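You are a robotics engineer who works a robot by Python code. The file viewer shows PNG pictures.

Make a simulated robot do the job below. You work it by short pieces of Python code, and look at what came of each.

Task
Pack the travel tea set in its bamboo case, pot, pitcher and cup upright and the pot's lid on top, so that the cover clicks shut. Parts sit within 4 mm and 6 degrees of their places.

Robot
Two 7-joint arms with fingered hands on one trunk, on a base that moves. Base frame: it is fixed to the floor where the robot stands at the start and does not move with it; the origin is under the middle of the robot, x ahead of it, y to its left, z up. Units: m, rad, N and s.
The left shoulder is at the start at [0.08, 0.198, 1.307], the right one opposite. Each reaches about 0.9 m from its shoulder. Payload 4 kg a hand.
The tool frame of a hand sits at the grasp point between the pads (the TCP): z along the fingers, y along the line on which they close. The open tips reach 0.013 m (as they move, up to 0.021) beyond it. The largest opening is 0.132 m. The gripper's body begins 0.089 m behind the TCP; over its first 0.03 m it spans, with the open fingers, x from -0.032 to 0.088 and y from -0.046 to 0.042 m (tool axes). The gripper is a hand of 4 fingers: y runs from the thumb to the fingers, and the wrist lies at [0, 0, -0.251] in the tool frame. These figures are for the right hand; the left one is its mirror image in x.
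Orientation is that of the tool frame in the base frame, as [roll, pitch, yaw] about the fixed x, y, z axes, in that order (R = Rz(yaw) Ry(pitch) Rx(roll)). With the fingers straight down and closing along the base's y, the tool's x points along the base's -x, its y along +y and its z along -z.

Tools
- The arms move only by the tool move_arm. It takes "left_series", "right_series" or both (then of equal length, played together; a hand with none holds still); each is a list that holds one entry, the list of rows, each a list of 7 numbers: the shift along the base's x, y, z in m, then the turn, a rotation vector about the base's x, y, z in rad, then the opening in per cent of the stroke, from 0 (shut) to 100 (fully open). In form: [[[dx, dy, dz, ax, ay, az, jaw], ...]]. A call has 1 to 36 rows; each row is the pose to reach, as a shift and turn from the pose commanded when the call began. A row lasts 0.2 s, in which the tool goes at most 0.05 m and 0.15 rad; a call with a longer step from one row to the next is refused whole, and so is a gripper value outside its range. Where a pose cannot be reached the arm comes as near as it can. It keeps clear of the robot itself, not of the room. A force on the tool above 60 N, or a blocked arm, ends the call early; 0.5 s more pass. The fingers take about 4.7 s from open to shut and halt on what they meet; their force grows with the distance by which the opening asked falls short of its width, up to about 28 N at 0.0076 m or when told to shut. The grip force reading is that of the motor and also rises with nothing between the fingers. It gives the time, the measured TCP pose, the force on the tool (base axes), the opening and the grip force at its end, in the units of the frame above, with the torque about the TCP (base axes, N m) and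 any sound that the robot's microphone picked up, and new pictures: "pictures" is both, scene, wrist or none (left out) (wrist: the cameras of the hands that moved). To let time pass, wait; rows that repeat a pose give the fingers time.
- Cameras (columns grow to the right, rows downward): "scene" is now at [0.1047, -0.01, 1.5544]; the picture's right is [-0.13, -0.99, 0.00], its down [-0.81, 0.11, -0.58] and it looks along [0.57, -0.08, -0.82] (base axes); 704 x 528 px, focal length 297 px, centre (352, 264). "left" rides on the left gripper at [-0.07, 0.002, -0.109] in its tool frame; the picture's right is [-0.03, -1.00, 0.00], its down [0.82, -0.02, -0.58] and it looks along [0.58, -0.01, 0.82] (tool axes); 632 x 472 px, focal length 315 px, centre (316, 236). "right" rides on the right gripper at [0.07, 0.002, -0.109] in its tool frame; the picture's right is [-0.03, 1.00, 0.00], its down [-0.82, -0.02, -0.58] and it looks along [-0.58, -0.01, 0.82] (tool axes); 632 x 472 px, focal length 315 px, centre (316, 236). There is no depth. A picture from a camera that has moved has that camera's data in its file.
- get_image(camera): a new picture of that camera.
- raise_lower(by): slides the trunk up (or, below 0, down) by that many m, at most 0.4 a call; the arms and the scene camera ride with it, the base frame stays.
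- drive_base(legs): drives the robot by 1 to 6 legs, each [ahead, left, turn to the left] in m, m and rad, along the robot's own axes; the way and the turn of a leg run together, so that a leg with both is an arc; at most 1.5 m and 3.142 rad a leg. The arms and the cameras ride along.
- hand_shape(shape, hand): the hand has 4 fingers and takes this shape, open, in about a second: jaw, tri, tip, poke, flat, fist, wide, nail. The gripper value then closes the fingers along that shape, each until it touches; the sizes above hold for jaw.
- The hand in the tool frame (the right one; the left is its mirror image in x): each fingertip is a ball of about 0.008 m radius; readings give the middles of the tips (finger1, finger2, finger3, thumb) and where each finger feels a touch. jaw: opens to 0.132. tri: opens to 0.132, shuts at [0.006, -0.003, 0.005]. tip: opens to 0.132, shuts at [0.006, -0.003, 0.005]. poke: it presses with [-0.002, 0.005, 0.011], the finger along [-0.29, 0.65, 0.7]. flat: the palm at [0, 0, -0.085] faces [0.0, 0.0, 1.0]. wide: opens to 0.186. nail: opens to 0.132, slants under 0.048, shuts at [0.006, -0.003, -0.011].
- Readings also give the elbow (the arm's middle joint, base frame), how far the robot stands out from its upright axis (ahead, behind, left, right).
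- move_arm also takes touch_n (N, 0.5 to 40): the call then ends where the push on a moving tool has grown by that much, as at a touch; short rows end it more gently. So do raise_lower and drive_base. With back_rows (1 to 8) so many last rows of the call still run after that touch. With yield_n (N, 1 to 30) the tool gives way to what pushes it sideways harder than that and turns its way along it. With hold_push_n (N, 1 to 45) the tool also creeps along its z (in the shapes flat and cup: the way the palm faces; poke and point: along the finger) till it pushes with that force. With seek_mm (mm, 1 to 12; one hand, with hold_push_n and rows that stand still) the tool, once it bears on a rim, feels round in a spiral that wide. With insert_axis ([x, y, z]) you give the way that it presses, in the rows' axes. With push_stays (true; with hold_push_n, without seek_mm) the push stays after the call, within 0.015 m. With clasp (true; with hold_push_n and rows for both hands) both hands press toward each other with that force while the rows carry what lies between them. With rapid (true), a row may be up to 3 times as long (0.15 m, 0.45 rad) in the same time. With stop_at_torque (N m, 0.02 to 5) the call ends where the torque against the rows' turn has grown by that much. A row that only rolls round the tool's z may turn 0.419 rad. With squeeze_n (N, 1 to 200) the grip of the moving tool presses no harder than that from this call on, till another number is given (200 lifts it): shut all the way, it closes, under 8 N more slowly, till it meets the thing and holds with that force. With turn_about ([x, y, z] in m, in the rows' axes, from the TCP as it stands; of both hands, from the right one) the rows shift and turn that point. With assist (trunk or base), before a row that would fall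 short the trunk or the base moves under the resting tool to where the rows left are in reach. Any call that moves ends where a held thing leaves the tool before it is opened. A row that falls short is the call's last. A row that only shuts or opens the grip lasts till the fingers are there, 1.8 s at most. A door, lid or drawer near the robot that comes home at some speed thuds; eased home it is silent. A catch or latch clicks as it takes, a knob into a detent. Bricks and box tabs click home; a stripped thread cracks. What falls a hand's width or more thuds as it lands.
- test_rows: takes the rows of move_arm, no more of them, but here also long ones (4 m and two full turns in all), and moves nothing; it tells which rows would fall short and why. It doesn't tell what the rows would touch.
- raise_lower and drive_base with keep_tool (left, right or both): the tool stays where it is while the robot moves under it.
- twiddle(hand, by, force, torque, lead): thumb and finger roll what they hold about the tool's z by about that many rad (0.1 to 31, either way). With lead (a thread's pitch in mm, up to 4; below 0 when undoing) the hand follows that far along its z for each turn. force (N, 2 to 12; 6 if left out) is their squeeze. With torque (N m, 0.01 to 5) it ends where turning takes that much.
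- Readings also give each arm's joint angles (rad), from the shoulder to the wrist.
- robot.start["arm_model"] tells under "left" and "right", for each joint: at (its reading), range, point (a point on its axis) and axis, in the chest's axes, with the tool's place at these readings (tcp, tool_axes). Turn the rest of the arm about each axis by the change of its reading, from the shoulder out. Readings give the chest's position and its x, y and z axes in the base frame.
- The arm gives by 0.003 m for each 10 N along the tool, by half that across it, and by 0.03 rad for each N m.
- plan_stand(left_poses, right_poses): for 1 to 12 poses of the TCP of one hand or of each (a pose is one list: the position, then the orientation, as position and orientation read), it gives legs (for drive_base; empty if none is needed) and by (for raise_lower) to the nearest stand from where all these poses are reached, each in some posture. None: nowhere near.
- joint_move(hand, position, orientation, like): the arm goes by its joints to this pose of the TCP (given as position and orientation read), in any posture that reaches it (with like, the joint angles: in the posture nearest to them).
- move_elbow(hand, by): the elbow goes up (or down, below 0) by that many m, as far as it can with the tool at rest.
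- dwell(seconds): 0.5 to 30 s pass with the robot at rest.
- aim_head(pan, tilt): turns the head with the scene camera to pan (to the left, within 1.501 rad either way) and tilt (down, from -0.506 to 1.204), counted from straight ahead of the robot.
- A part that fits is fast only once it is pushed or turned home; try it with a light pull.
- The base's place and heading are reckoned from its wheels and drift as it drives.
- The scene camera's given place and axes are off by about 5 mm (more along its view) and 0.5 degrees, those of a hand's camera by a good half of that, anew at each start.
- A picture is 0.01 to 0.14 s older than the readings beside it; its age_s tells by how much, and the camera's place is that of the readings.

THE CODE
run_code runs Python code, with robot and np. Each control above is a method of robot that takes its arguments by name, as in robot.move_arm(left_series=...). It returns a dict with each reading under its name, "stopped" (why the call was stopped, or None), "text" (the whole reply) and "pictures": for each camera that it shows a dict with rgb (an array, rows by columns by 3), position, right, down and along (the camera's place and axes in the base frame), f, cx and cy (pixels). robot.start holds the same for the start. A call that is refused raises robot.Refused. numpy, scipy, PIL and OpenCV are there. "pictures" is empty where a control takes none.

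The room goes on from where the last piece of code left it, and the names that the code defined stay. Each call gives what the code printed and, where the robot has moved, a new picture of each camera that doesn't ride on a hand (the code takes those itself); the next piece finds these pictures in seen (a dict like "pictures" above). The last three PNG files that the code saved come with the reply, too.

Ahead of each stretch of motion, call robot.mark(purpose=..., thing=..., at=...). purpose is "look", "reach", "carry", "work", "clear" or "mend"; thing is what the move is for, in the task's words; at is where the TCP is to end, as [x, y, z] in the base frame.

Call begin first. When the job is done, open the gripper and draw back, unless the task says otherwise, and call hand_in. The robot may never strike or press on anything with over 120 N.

Request:
begin()

```text
The code runs in /workdir/runs/start0.
clock: 0.0
left_position: [0.3698, 0.1189, 0.9578]
left_orientation: [3.141, -0.001, -3.14]
left_ft_force: [0.7, -0.2, 1.6]
left_moment: [0.0, 0.01, 0.02]
left_width: 0.1318
left_grasp_force: 0.0
left_shape: jaw
left_fingertips: [[-0.0176, 0.0742, 0.0042], [0.0178, 0.0738, 0.0053], [0.0181, -0.074, 0.005], [-0.018, -0.0744, 0.0047]]
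left_joint angles: [-0.265, -0.899, 1.66, 1.276, 1.93, 2.77, -2.517]
left_elbow: [0.0919, 0.1952, 1.1033]
right_position: [0.2993, -0.1078, 0.9589]
right_orientation: [3.141, 0.001, 3.141]
right_ft_force: [-0.2, -0.4, -0.9]
right_moment: [0.01, 0.04, 0.03]
right_width: 0.1319
right_grasp_force: 0.1
right_shape: jaw
right_fingertips: [[0.0185, 0.0736, 0.0048], [-0.0183, 0.0739, 0.0047], [-0.018, -0.074, 0.0043], [0.0179, -0.0742, 0.0048]]
right_joint angles: [-0.393, -1.138, 1.567, 1.632, 1.847, 2.861, 0.668]
right_elbow: [0.0312, -0.2179, 1.0979]
trunk travel left (down, up): [-0.716, 0.124]
robot x, y, heading: [0.0021, -0.0008, -0.001]
stands out: [0.464, 0.275, 0.299, 0.328]
chest position: [0.0009, -0.0004, 1.306]
chest axes: [[1.0, 0.0, -0.0007], [0.0, 1.0, 0.0001], [0.0007, -0.0001, 1.0]]
head pan, tilt: [-0.134, 0.956]
at 0 s; pictures: scene
```

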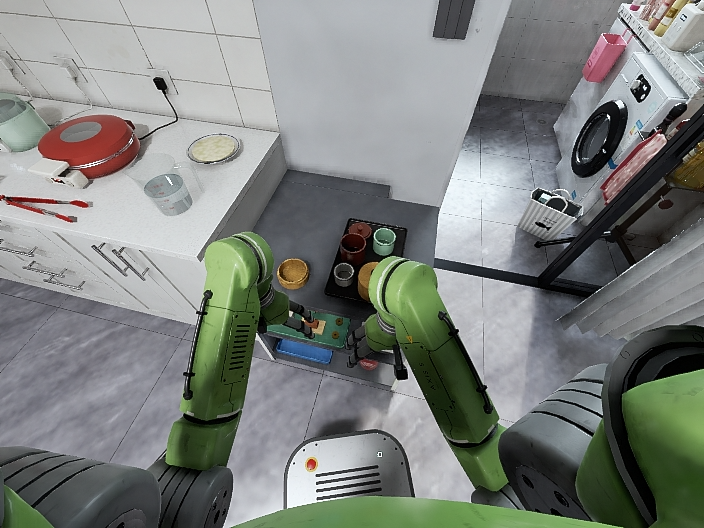

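```python
from PIL import Image
import os
print(robot.start.keys())
print(robot.start['arm_model'])
def save(p,name,box=None,s=1):
    im=Image.fromarray(np.asarray(p['rgb']).astype('uint8'))
    if box: im=im.crop(box)
    if s!=1: im=im.resize((int(im.width*s),int(im.height*s)),Image.LANCZOS)
    im.save(name)
P0={}
for c in ['scene','left','right']:
    r=robot.get_image(camera=c)
    P0[c]=r['pictures'][c]
    print(c,{k:v for k,v in P0[c].items() if k!='rgb'})
save(P0['scene'],'s.png',(250,190,450,390),5)
save(P0['left'],'l.png',None,1.5)
save(P0['right'],'r.png',None,1.5)
```

```text
dict_keys(['stopped', 'text', 'clock', 'left_position', 'left_orientation', 'left_ft_force', 'left_moment', 'left_width', 'left_grasp_force', 'left_shape', 'left_fingertips', 'left_joint angles', 'left_elbow', 'right_position', 'right_orientation', 'right_ft_force', 'right_moment', 'right_width', 'right_grasp_force', 'right_shape', 'right_fingertips', 'right_joint angles', 'right_elbow', 'trunk travel left (down, up)', 'robot x, y, heading', 'stands out', 'chest position', 'chest axes', 'head pan, tilt', 'pictures', 'arm_model'])
{'left': {'at': [-0.26477, -0.89954, 1.65998, 1.27584, 1.93033, 2.77019, -2.51746], 'range': [[-1.8675, 1.8675], [-1.15192, 2.16421], [-0.45379, 1.65806], [0.03491, 2.56563], [-2.86234, 2.86234], [-2.86234, 2.86234], [-3.00197, 3.00197]], 'point': [[0.0791, 0.1976, 0.1002], [0.0791, 0.1976, 0.0002], [-0.0477, 0.232, -0.1044], [0.0892, 0.1949, -0.2011], [0.189, 0.1678, -0.1894], [0.3679, 0.1193, -0.0961], [0.368, 0.1193, -0.1661]], 'axis': [[-0.0007, 0.0001, 1.0], [-0.2617, -0.9652, -0.0001], [-0.2617, -0.9652, -0.0001], [-0.2617, -0.9652, -0.0001], [-0.8621, 0.2338, -0.4495], [-0.7032, 0.5062, 0.4993], [-0.001, 0.0004, 1.0]], 'slides': [False, False, False, False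, False, False, False], 'tcp': [0.3682, 0.1192, -0.3475], 'tool_axes': [[-1.0, 0.0, -0.001], [0.0, 1.0, -0.0004], [0.001, -0.0004, -1.0]]}, 'right': {'at': [-0.39235, -1.13708, 1.56643, 1.63118, 1.84726, 2.86007, 0.66881], 'range': [[-1.8675, 1.8675], [-1.15192, 2.16421], [-0.45379, 1.65806], [0.03491, 2.56563], [-2.86234, 2.86234], [-2.86234, 2.86234], [-3.00197, 3.00197]], 'point': [[0.0791, -0.1974, 0.1003], [0.0791, -0.1974, 0.0002], [-0.0617, -0.2557, -0.0705], [0.0333, -0.2165, -0.2081], [0.1286, -0.1771, -0.1939], [0.2977, -0.1071, -0.0962], [0.2978, -0.107, -0.1662]], 'axis': [[0.0007, -0.0001, -1.0], [0.3823, -0.924, 0.0003], [0.3823, -0.924, 0.0003], [0.3823, -0.924, 0.0003], [0.8151, 0.3374, 0.471], [0.68, 0.5369, -0.4994], [0.0009, 0.0003, -1.0]], 'slides': [False, False, False, False, False, False, False], 'tcp': [0.2979, -0.107, -0.3475], 'tool_axes': [[-1.0, 0.0002, -0.0009], [0.0002, 1.0, 0.0003], [0.0009, 0.0003, -1.0]]}}
scene {'position': array([ 0.1047, -0.01  ,  1.5544]), 'right': array([-0.1332, -0.9911,  0.    ]), 'down': array([-0.8107,  0.1089, -0.5752]), 'along': array([ 0.57  , -0.0766, -0.818 ]), 'f': 296.6, 'cx': 352.0, 'cy': 264.0, 'age_s': 0.032}
left {'position': array([0.4377, 0.121 , 1.0667]), 'right': array([ 0.0254, -0.9997,  0.0015]), 'down': array([-0.815 , -0.0198,  0.5792]), 'along': array([-0.5789, -0.0159, -0.8152]), 'f': 315.1, 'cx': 316.0, 'cy': 236.0, 'age_s': 0.028}
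right {'position': array([ 0.2288, -0.1046,  1.0662]), 'right': array([2.670e-02, 9.997e-01, 7.000e-04]), 'down': array([ 0.8164, -0.0222,  0.577 ]), 'along': array([ 0.5768, -0.0148, -0.8167]), 'f': 315.1, 'cx': 316.0, 'cy': 236.0, 'age_s': 0.046}
at 0 s; pictures: s.png, l.png, r.png
```

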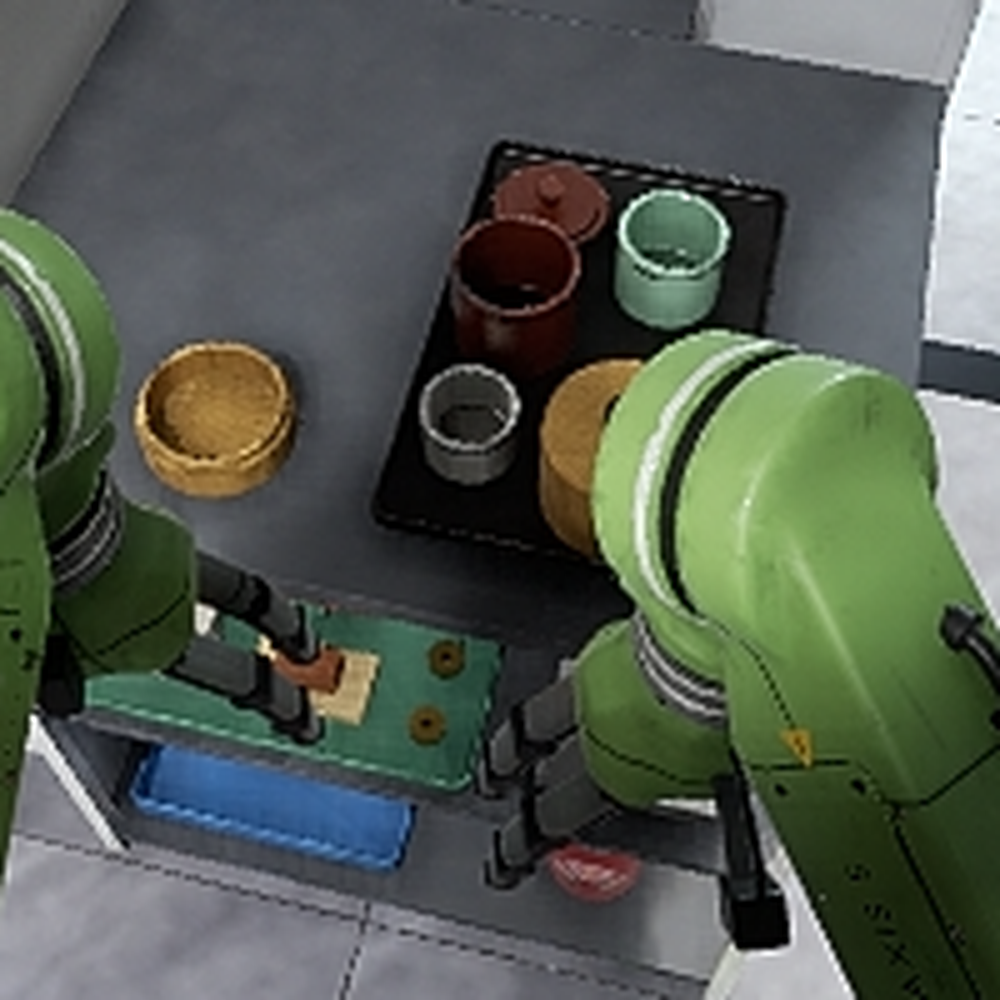

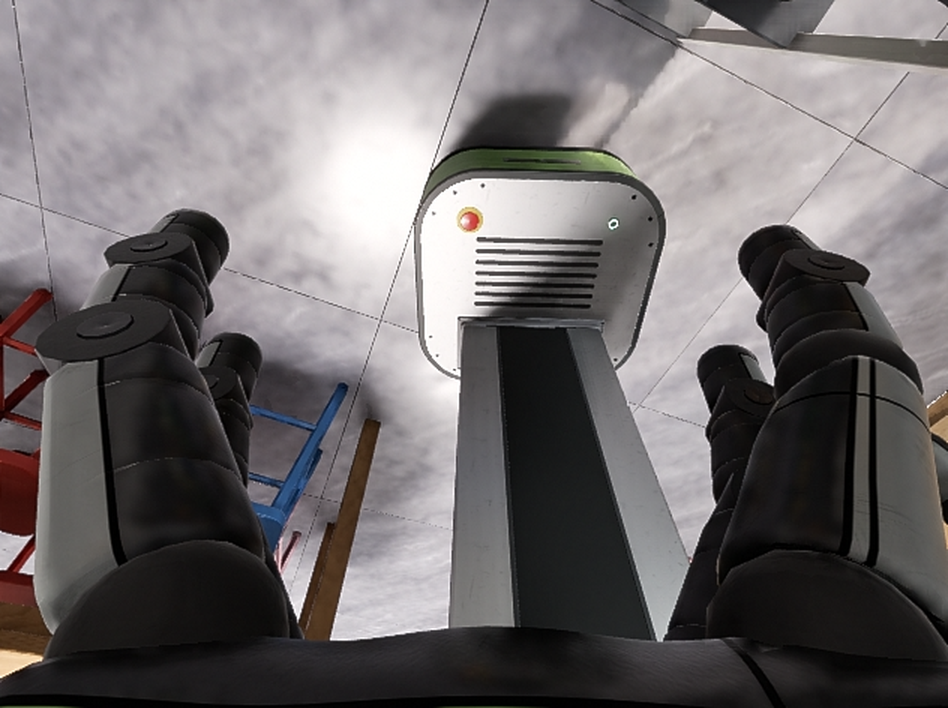

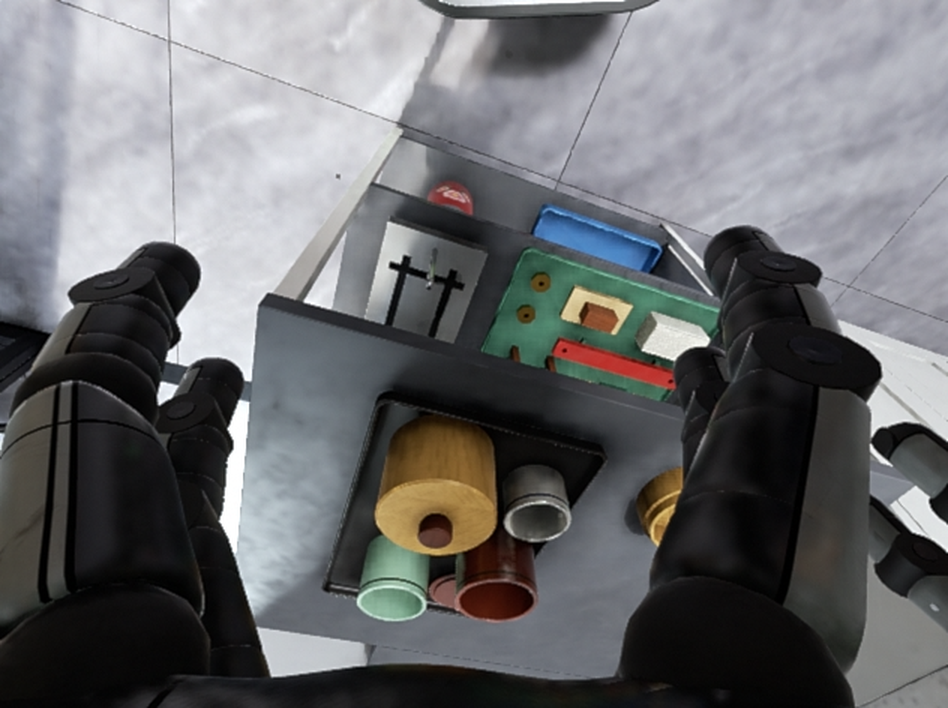

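```python
def avg(cam,n=8):
    ps=[robot.get_image(camera=cam)['pictures'][cam] for i in range(n)]
    p=dict(ps[-1]); p['rgb']=np.mean([np.asarray(q['rgb'],float) for q in ps],0)
    return p
A0={c:avg(c) for c in ['scene','right']}
def saveg(p,name,box=None,s=1,g=1.0):
    q=dict(p); q['rgb']=255*(np.asarray(p['rgb'],float)/255)**g
    save(q,name,box,s)
saveg(A0['right'],'r.png',(200,250,480,430),4,0.7)
saveg(A0['scene'],'s.png',(270,210,420,310),8,0.7)
```

```text
at 0 s; pictures: r.png, s.png
```

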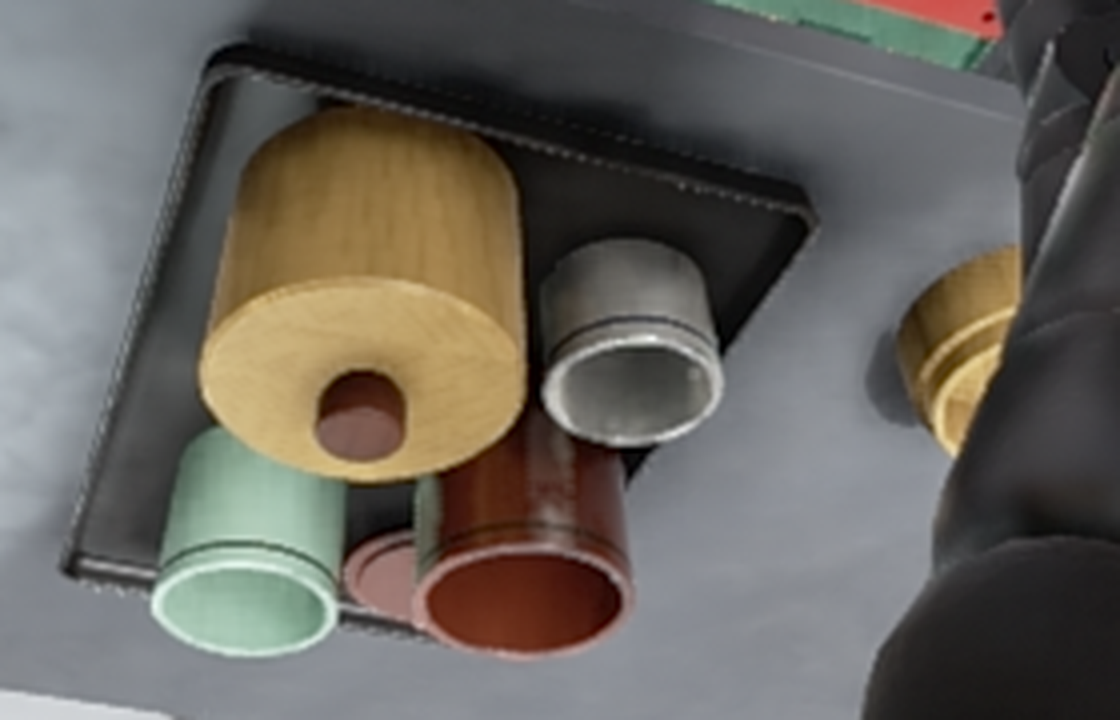

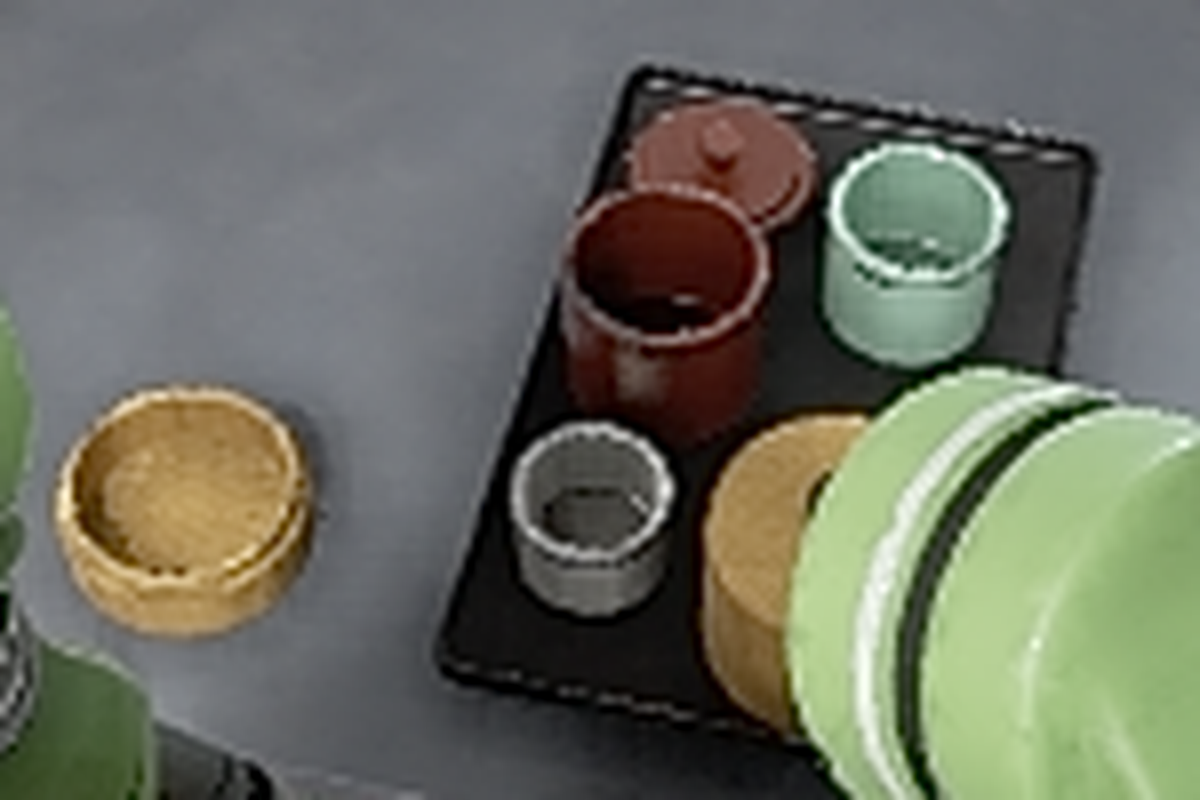

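```python
def ray(p,u,v):
    d=np.array(p['along'])+np.array(p['right'])*(u-p['cx'])/p['f']+np.array(p['down'])*(v-p['cy'])/p['f']
    return np.array(p['position']),d/np.linalg.norm(d)
def proj(p,X):
    d=np.asarray(X,float)-p['position']
    z=d@p['along']
    return np.stack([p['cx']+p['f']*(d@p['right'])/z,p['cy']+p['f']*(d@p['down'])/z],-1)
def tri(obs):
    A=np.zeros((3,3));b=np.zeros(3);R=[]
    for p,u,v in obs:
        o,d=ray(p,u,v);M=np.eye(3)-np.outer(d,d);A+=M;b+=M@o;R.append((o,M))
    X=np.linalg.solve(A,b)
    return X,[float(np.linalg.norm(M@(X-o))) for o,M in R]
def onz(p,u,v,z):
    o,d=ray(p,u,v);return o+d*(z-o[2])/d[2]
np.set_printoptions(precision=4,suppress=True)
R_=lambda u,v:(A0['right'],200+u/4,250+v/4)
S_=lambda u,v:(A0['scene'],270+u/8,210+v/8)
for n,a,b in [('cup',(633,388),(592,490)),('pot',(523,601),(667,265)),('pitcher',(245,606),(918,212)),('tray nl',(812,215),(438,668)),('tray fr',(68,570),(1095,152))]:
    print(n,tri([R_(*a),S_(*b)]))
```

```text
cup (array([ 0.6099, -0.0543,  0.7962]), [0.0014005921378172218, 0.0014005921378172565])
pot (array([ 0.6895, -0.0941,  0.8291]), [0.0011870447477216638, 0.001187044747721751])
pitcher (array([ 0.7117, -0.2   ,  0.8183]), [0.0011557254198773458, 0.0011557254198772975])
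tray nl (array([0.5616, 0.0106, 0.7606]), [0.0029175158552484856, 0.0029175158552484618])
tray fr (array([ 0.777 , -0.296 ,  0.7676]), [9.129159696776121e-05, 9.12915969677822e-05])
at 0 s; pictures: none, as the robot has not moved
```

```python
from PIL import ImageDraw
from scipy.optimize import least_squares
from scipy.spatial.transform import Rotation as Rot
def circ(c,r,n=120):
    t=np.linspace(0,2*np.pi,n)
    return np.stack([c[0]+r*np.cos(t),c[1]+r*np.sin(t),np.full(n,c[2])],-1)
def overlay(p,name,circles,box=None,s=3,g=0.7,pts=[]):
    a=(255*(np.asarray(p['rgb'],float)/255)**g).astype('uint8')
    im=Image.fromarray(a)
    if box is None: box=(0,0,im.width,im.height)
    im=im.crop(box);im=im.resize((int(im.width*s),int(im.height*s)),Image.BICUBIC)
    d=ImageDraw.Draw(im)
    for c in circles:
        uv=(proj(p,circ(c[:3],c[3]))-box[:2])*s
        for q in uv: d.ellipse([q[0]-1,q[1]-1,q[0]+1,q[1]+1],fill=(0,255,255) if len(c)<5 else c[4])
    for X in pts:
        q=(proj(p,X)-box[:2])*s
        d.line([q[0]-6,q[1],q[0]+6,q[1]],fill=(255,0,255));d.line([q[0],q[1]-6,q[0],q[1]+6],fill=(255,0,255))
    im.save(name)
def fitc(obs,x0,fix={}):
    # obs: list of (p,u,v) on a horizontal circle
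    idx=[i for i in range(4) if i not in fix]
    def full(x):
        y=np.zeros(4);y[idx]=x
        for k,v in fix.items(): y[k]=v
        return y
    def f(x):
        y=full(x)
        return [np.linalg.norm(onz(p,u,v,y[2])[:2]-y[:2])-y[3] for p,u,v in obs]
    r=least_squares(f,np.array(x0,float)[idx]);return full(r.x),np.std(r.fun)
cup=fitc([R_(*q) for q in [(542,388),(724,385),(633,332),(630,446),(570,348),(700,425),(565,425),(700,350)]]+[S_(*q) for q in [(510,492),(675,490),(592,420),(592,560)]],[.61,-.054,.796,.031]);print('cup',cup)
pot=fitc([R_(*q) for q in [(412,603),(635,598),(523,543),(523,659)]]+[S_(*q) for q in [(563,265),(772,265),(667,184),(667,348)]],[.69,-.094,.829,.041]);print('pot',pot)
pit=fitc([R_(*q) for q in [(151,604),(340,608),(245,555),(245,657)]]+[S_(*q) for q in [(828,210),(1010,214),(915,141),(920,283)]],[.71,-.2,.818,.036]);print('pit',pit)
cov=fitc([R_(*q) for q in [(199,375),(528,380),(362,277),(365,483),(240,310),(490,315),(245,447),(485,448)]]+[S_(*q) for q in [(703,530),(830,412),(740,452),(735,605)]],[.58,-.15,.84,.048]);print('cov',cov)
bas=fitc([R_(*q) for q in [(931,410),(960,368),(1000,345),(950,455)]]+[S_(*q) for q in [(63,495),(307,480),(185,386),(180,590)]],[.58,.1,.78,.048]);print('bas',bas)
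zt=0.745
print('table corners',onz(A0['right'],259/1.5,303/1.5,zt),onz(A0['right'],680/1.5,418/1.5,zt),onz(A0['right'],237/1.5,623/1.5,zt),onz(A0['scene'],250+945/5,190+88/5,zt),onz(A0['scene'],288,170,zt))
print(tri([(A0['right'],237/1.5,623/1.5),(A0['scene'],250+945/5,190+88/5)]))
print('lid',onz(*S_(722,165),0.76),'knob',onz(*S_(718,137),0.778))
print('base front',onz(A0['scene'],350,430,0.25),onz(A0['scene'],350,430,0.2), tri([(A0['scene'],312,464),(P0['left'],470/1.5,220/1.5)]))
print('counter',[onz(A0['scene'],u,v,0.9) for u,v in [(200,258),(279,133),(0,218)]])
```

```text
cup (array([ 0.6092, -0.055 ,  0.7983,  0.0318]), np.float64(0.001237916705660962))
pot (array([ 0.6883, -0.094 ,  0.831 ,  0.0409]), np.float64(0.0008722426295519568))
pit (array([ 0.7112, -0.1998,  0.8196,  0.0371]), np.float64(0.001003860257832492))
cov (array([ 0.5582, -0.1422,  0.8313,  0.0508]), np.float64(0.001783552611188034))
bas (array([0.6388, 0.1035, 0.7869, 0.0472]), np.float64(0.0006518089603355598))
table corners [ 0.4029 -0.2752  0.745 ] [0.5329 0.0772 0.745 ] [ 0.9045 -0.4521  0.745 ] [ 0.8872 -0.4532  0.745 ] [1.1942 0.1208 0.745 ]
(array([ 0.876 , -0.4421,  0.7581]), [0.00415812039170914, 0.00415812039170908])
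lid [ 0.7981 -0.1328  0.76  ] knob [ 0.7987 -0.1307  0.778 ]
base front [ 0.2388 -0.0203  0.25  ] [ 0.2439 -0.0207  0.2   ] (array([0.1504, 0.1246, 0.2627]), [0.005336795609120922, 0.005336795609120937])
counter [array([0.636 , 0.3382, 0.9   ]), array([1.2197, 0.1284, 0.9   ]), array([0.8714, 0.9622, 0.9   ])]
at 0 s; pictures: none, as the robot has not moved
```

```python
AM=robot.start['arm_model']
def fk(h,q):
    m=AM[h];T=np.eye(4);pts=[]
    for i in range(7):
        ax=np.array(m['axis'][i]);ax=ax/np.linalg.norm(ax);p=np.array(m['point'][i])
        pts.append((T@np.r_[p,1])[:3])
        R=Rot.from_rotvec(ax*(q[i]-m['at'][i])).as_matrix();M=np.eye(4);M[:3,:3]=R;M[:3,3]=p-R@p;T=T@M
    return (T@np.r_[m['tcp'],1])[:3],T[:3,:3]@np.array(m['tool_axes']).T,np.array(pts)
def Rdown(yaw): return Rot.from_euler('z',yaw).as_matrix()@np.diag([-1.,1,-1])
def ik(h,pos,R,chest,head=0,q0=None):
    m=AM[h];lo,hi=np.array(m['range']).T
    Rb=Rot.from_euler('z',head).as_matrix()
    pos=Rb.T@(np.array(pos)-chest);R=Rb.T@R
    q0=np.clip(m['at'] if q0 is None else q0,lo+1e-3,hi-1e-3)
    def f(q):
        p,Q,_=fk(h,q);return np.r_[p-pos,0.3*Rot.from_matrix(Q@R.T).as_rotvec(),1e-3*(q-q0)]
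    r=least_squares(f,q0,bounds=(lo,hi));return r.x,np.linalg.norm(r.fun[:6])
T=[(0.688,-0.094,0.815),(0.639,0.1035,0.82),(0.639,0.1035,0.97),(0.711,-0.2,0.81),(0.711,-0.2,0.92),(0.609,-0.055,0.79),(0.798,-0.132,0.77),(0.558,-0.142,0.845),(0.558,-0.142,0.95)]
for ch in [(0.15,0.1,1.306),(0.15,0.1,1.25),(0.15,0.1,1.2),(0.13,0.08,1.22)]:
    print(ch,[round(ik('right',t,Rdown(0),np.array(ch))[1],3) for t in T])
print(robot.plan_stand(right_poses=[list(t)+[np.pi,0,np.pi] for t in T])['text'])
for u,v in [(283,500),(287,465),(305,442),(350,431),(385,432),(405,452),(412,495)]: print(onz(A0['scene'],u,v,0.25))
print('shelf leg',onz(A0['right'],400/1.5,130/1.5,0.0),onz(A0['right'],400/1.5,130/1.5,0.1))
```

```text
(0.15, 0.1, 1.306) [np.float64(0.0), np.float64(0.0), np.float64(0.0), np.float64(0.0), np.float64(0.0), np.float64(0.0), np.float64(0.0), np.float64(0.0), np.float64(0.0)]
(0.15, 0.1, 1.25) [np.float64(0.0), np.float64(0.0), np.float64(0.0), np.float64(0.0), np.float64(0.0), np.float64(0.0), np.float64(0.0), np.float64(0.0), np.float64(0.027)]
(0.15, 0.1, 1.2) [np.float64(0.0), np.float64(0.0), np.float64(0.009), np.float64(0.0), np.float64(0.0), np.float64(0.0), np.float64(0.0), np.float64(0.0), np.float64(0.063)]
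(0.13, 0.08, 1.22) [np.float64(0.0), np.float64(0.0), np.float64(0.0), np.float64(0.0), np.float64(0.0), np.float64(0.0), np.float64(0.0), np.float64(0.0), np.float64(0.045)]
legs: [[0.3, 0.3, 0.0]]
by: 0.0
[0.0596 0.236  0.25  ]
[0.1585 0.2215 0.25  ]
[0.222  0.1535 0.25  ]
[ 0.2354 -0.0198  0.25  ]
[ 0.2142 -0.1528  0.25  ]
[ 0.1404 -0.2137  0.25  ]
[ 0.0137 -0.2081  0.25  ]
shelf leg [ 0.4104 -0.2618  0.    ] [ 0.3934 -0.2471  0.1   ]
at 0 s; pictures: scene
```

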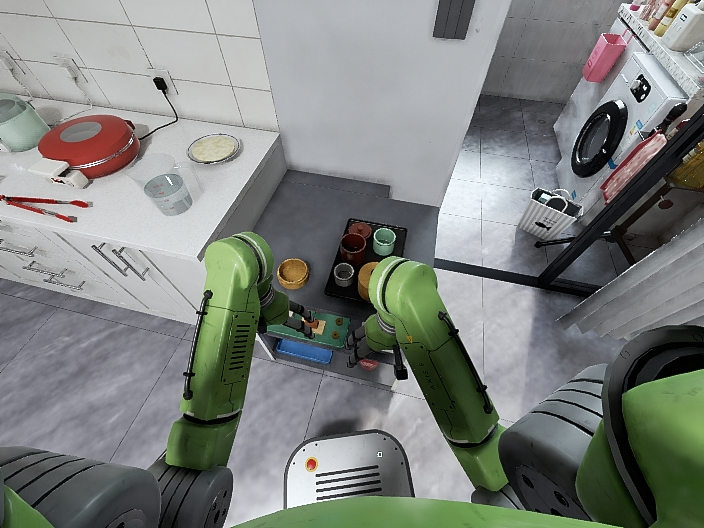

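```python
from scipy.spatial.transform import Slerp
last=robot.start
def pose(h,r=None):
    r=r or last
    return np.array(r[h+'_position'],float),Rot.from_euler('xyz',r[h+'_orientation']).as_matrix()
CMD={h:[*pose(h),100.0] for h in ['left','right']}
def pct(w): return float(np.clip(w/0.132*100,0,100))
def path(h,wps,v=0.04,w=0.13,n=None,blend=0.02,jmax=4.5):
    # wps: list of (pos,R,jaw); None keeps; corners rounded, ends eased
    p0,R0,j0=CMD[h];Ps=[p0];Rs=[R0];Js=[j0]
    for p,R,j in wps:
        Ps.append(Ps[-1] if p is None else np.array(p,float));Rs.append(Rs[-1] if R is None else R);Js.append(Js[-1] if j is None else j)
    Ps=np.array(Ps);RV=np.array([Rot.from_matrix(R@R0.T).as_rotvec() for R in Rs])
    X=np.c_[Ps-p0,RV,Js]
    seg=[max(np.linalg.norm(X[i+1,:3]-X[i,:3])/v,np.linalg.norm(X[i+1,3:6]-X[i,3:6])/w,abs(X[i+1,6]-X[i,6])/jmax,1e-3) for i in range(len(X)-1)]
    t=np.r_[0,np.cumsum(seg)];Tt=t[-1];k=min(2.0,Tt)
    N=n or int(np.ceil(Tt+k));rows=[]
    for i in range(1,N+1):
        tt=(Tt+k)*i/N;ss=np.clip(np.linspace(tt-k,tt,21),0,Tt)
        rows.append([float(np.mean(np.interp(ss,t,X[:,c]))) for c in range(7)])
    for r in rows: r[6]=float(np.clip(r[6],0,100))
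    return rows,[Ps[-1].copy(),Rs[-1],Js[-1]]
def show(r,h='right'):
    print('stopped',r['stopped'],'| t',r.get('clock'))
    for k in r:
        if k.startswith(h) and k not in (h+'_elbow',): print(' ',k,r[k])
        elif not k.startswith(('left','right')) and k not in('text','pictures','stopped','clock','chest axes','stands out','head pan, tilt','trunk travel left (down, up)'): print(' ',k,r[k])
def go(h,wps,v=0.04,w=0.13,n=None,hold=0,quiet=False,jmax=4.5,**kw):
    global last
    rows,end=path(h,wps,v,w,n,jmax=jmax);rows+= [rows[-1]]*hold
    r=robot.move_arm(**{h+'_series':[rows]},**kw);last=r
    CMD[h]=end if not r['stopped'] else [*pose(h,r),end[2]]
    if not quiet: show(r,h)
    return r
az=np.radians(138)
def Rleft(az,tilt):
    return Rot.from_euler('z',az).as_matrix()@Rot.from_euler('y',tilt).as_matrix()@np.diag([-1.,1,-1])
RL=Rleft(az,np.radians(26));print(RL)
pL=np.array([0.307,0.15,0.92])
print(ik('left',pL,RL,np.array([0,0,1.306]),q0=[-0.2,-0.9,1.6,1.3,1.9,2.7,0]))
rows,_=path('left',[(pL,RL,None)],w=0.145);print(len(rows))
print(robot.test_rows(left_series=[rows])['text'])
```

```text
[[ 0.6679 -0.6691  0.3258]
 [-0.6014 -0.7431 -0.2933]
 [ 0.4384  0.     -0.8988]]
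(array([ 0.1772, -1.1482,  0.9643,  2.1363,  2.8154,  2.0354,  0.0636]), np.float64(1.739587875227042e-05))
19
left hand would fall short: row 18, 19 (row 18: the arm would meet the robot's body; short by 0.005 m and 0.157 rad; the last pose is in reach with the trunk moved by -0.05 m; with assist the robot looks for a place from which the rows are in reach)
left fingertips at the last pose, as now bent (base frame): [[0.246, 0.105, 0.909], [0.27, 0.083, 0.924], [0.369, 0.193, 0.924], [0.345, 0.215, 0.909]]
at 0 s; pictures: scene
```

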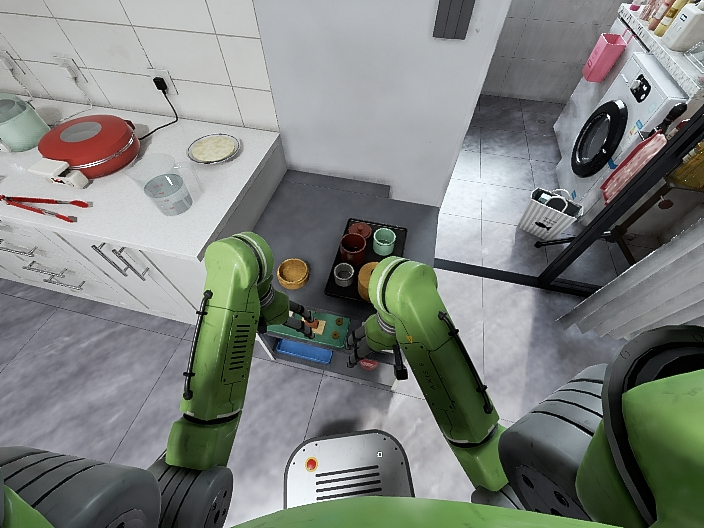

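```python
for p,a,t in [((0.32,0.16,0.92),132,20),((0.32,0.16,0.91),132,22),((0.33,0.16,0.92),130,22),((0.315,0.16,0.90),135,18)]:
    rows,_=path('left',[(np.array(p),Rleft(np.radians(a),np.radians(t)),None)],w=0.145)
    print(p,a,t,robot.test_rows(left_series=[rows])['text'])
```

```text
(0.32, 0.16, 0.92) 132 20 every row is in reach
left fingertips at the last pose, as now bent (base frame): [[0.254, 0.122, 0.91], [0.276, 0.097, 0.922], [0.387, 0.196, 0.923], [0.364, 0.221, 0.91]]
(0.32, 0.16, 0.91) 132 22 every row is in reach
left fingertips at the last pose, as now bent (base frame): [[0.254, 0.122, 0.9], [0.276, 0.097, 0.913], [0.386, 0.196, 0.913], [0.364, 0.221, 0.9]]
(0.33, 0.16, 0.92) 130 22 every row is in reach
left fingertips at the last pose, as now bent (base frame): [[0.263, 0.124, 0.91], [0.284, 0.099, 0.923], [0.398, 0.194, 0.923], [0.376, 0.219, 0.91]]
(0.315, 0.16, 0.9) 135 18 every row is in reach
left fingertips at the last pose, as now bent (base frame): [[0.251, 0.119, 0.891], [0.275, 0.095, 0.902], [0.38, 0.199, 0.902], [0.355, 0.224, 0.891]]
at 0 s; pictures: scene
```

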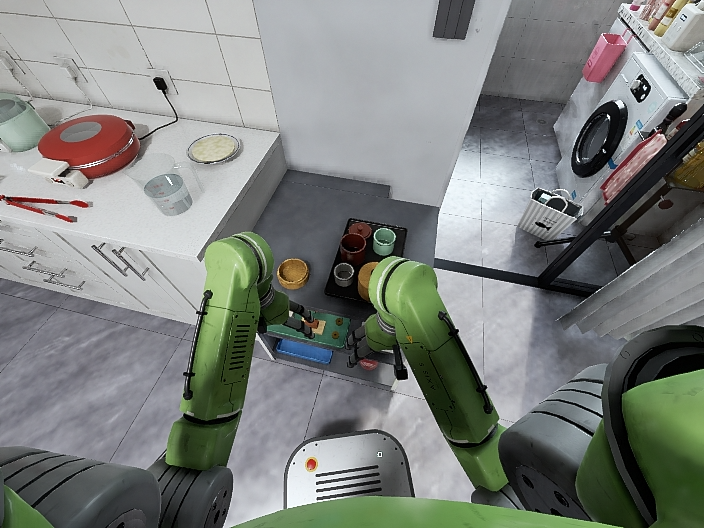

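```python
pL=np.array([0.317,0.158,0.908]);RL=Rleft(np.radians(134),np.radians(20))
rows,_=path('left',[(pL,RL,None)],w=0.145)
t=robot.test_rows(left_series=[rows])['text'];print(t)
assert t.startswith('every')
robot.mark(purpose='clear',thing='bamboo case',at=pL.tolist())
r=go('left',[(pL,RL,None)],w=0.145)
B0={c:avg(c,4) for c in ['left']}
robot.mark(purpose='reach',thing='pot',at=[0.474,-0.018,0.959])
last=r=robot.drive_base(legs=[[0.175,0.09,0.0]]);print(r['text'])
CMD={h:[*pose(h),100.0] for h in ['left','right']}
A1={c:avg(c) for c in ['scene','left','right']}
saveg(A1['left'],'l.png',None,2,0.8);saveg(A1['right'],'r.png',None,2,0.8)
```

```text
every row is in reach
left fingertips at the last pose, as now bent (base frame): [[0.252, 0.118, 0.898], [0.276, 0.094, 0.91], [0.382, 0.196, 0.911], [0.359, 0.221, 0.898]]
stopped None | t 4.3
  left_position [0.3163, 0.1588, 0.9086]
  left_orientation [-3.14, -0.347, -0.801]
  left_ft_force [0.8, -0.5, -0.1]
  left_moment [0.0, 0.01, 0.01]
  left_width 0.1318
  left_grasp_force 0.0
  left_shape jaw
  left_fingertips [[-0.0176, 0.0742, 0.0042], [0.0178, 0.0738, 0.0053], [0.0181, -0.074, 0.005], [-0.018, -0.0744, 0.0047]]
  left_joint angles [0.124, -0.754, 0.635, 2.26, 2.477, 2.463, -0.18]
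  left joints allow a turn about the tool's z of [0.175, -3.316]
  robot x, y, heading [0.0021, -0.0008, -0.001]
  chest position [0.0007, 0.0003, 1.3043]
clock: 7.0
left_position: [0.4915, 0.2476, 0.9081]
left_orientation: [3.141, -0.346, -0.8]
left_ft_force: [-0.2, 0.7, -0.1]
left_moment: [-0.01, 0.0, -0.04]
left_width: 0.1318
left_grasp_force: 0.2
left_shape: jaw
left_fingertips: [[-0.0176, 0.0742, 0.0042], [0.0178, 0.0738, 0.0053], [0.0181, -0.074, 0.005], [-0.018, -0.0744, 0.0047]]
left_joint angles: [0.124, -0.754, 0.637, 2.258, 2.475, 2.464, -0.183]
left_elbow: [0.1546, 0.2723, 1.0124]
right_position: [0.4765, -0.017, 0.958]
right_orientation: [3.141, -0.001, -3.141]
right_ft_force: [0.5, 0.3, -0.5]
right_moment: [0.0, 0.04, 0.02]
right_width: 0.1319
right_grasp_force: 0.0
right_shape: jaw
right_fingertips: [[0.0185, 0.0736, 0.0048], [-0.0183, 0.0739, 0.0047], [-0.018, -0.074, 0.0043], [0.0179, -0.0742, 0.0048]]
right_joint angles: [-0.393, -1.147, 1.585, 1.623, 1.843, 2.866, 0.663]
right_elbow: [0.211, -0.1258, 1.0978]
trunk travel left (down, up): [-0.714, 0.126]
robot x, y, heading: [0.1784, 0.0868, 0.007]
stands out: [0.397, 0.275, 0.275, 0.327]
chest position: [0.1767, 0.0903, 1.3037]
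chest axes: [[1.0, 0.0025, -0.0017], [-0.0025, 1.0, -0.0008], [0.0017, 0.0008, 1.0]]
head pan, tilt: [-0.133, 0.956]
at 7 s; pictures: scene, l.png, r.png
```

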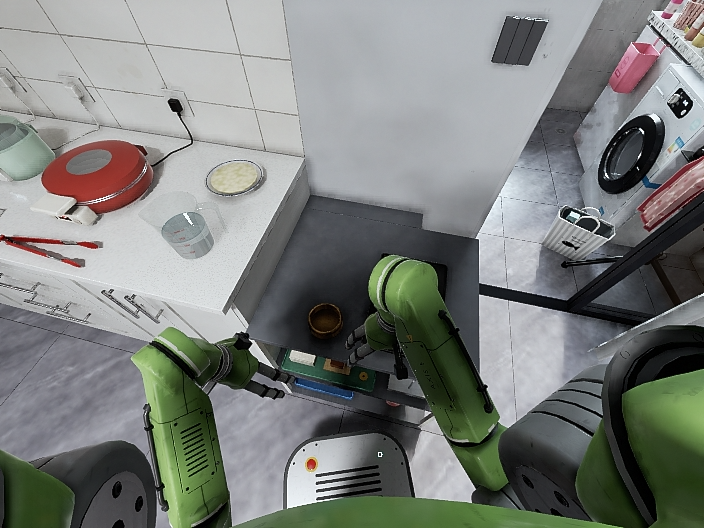

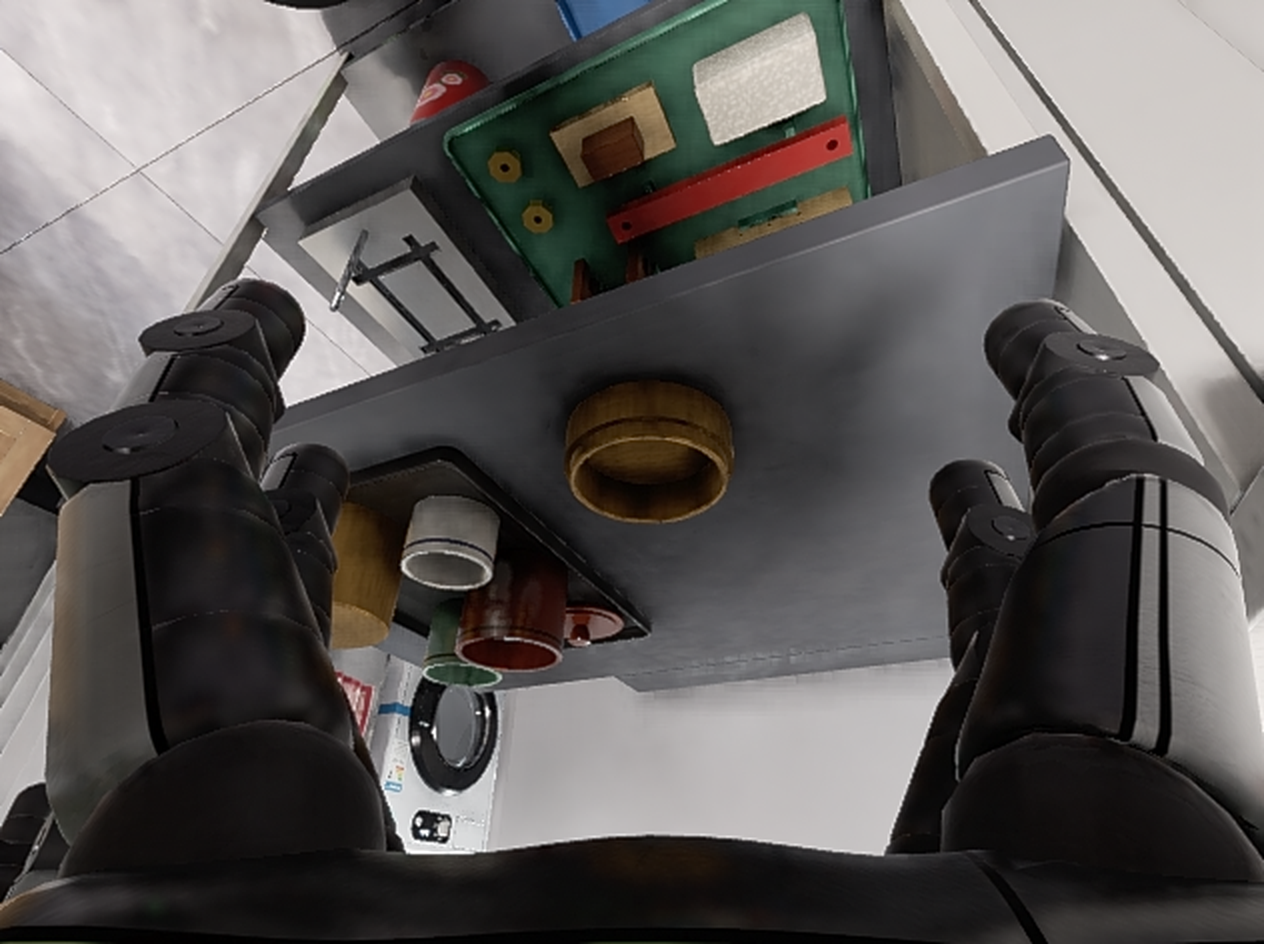

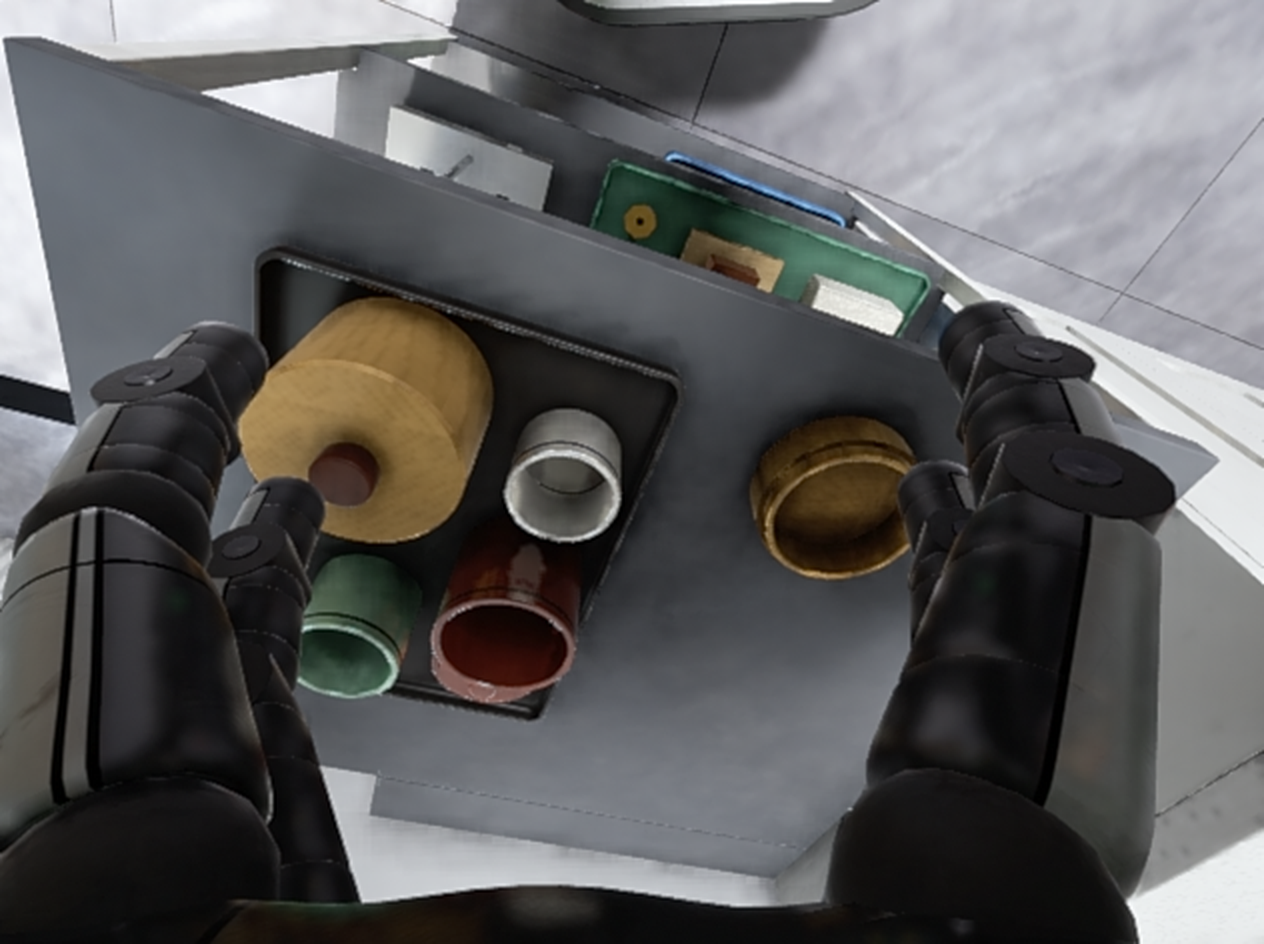

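```python
saveg(A1['right'],'r.png',(110,140,330,360),6,0.7)
saveg(A1['left'],'l.png',(160,180,380,350),6,0.65)
saveg(A1['right'],'r2.png',(365,195,475,300),10,0.6)
```

```text
at 7 s; pictures: r.png, l.png, r2.png
```

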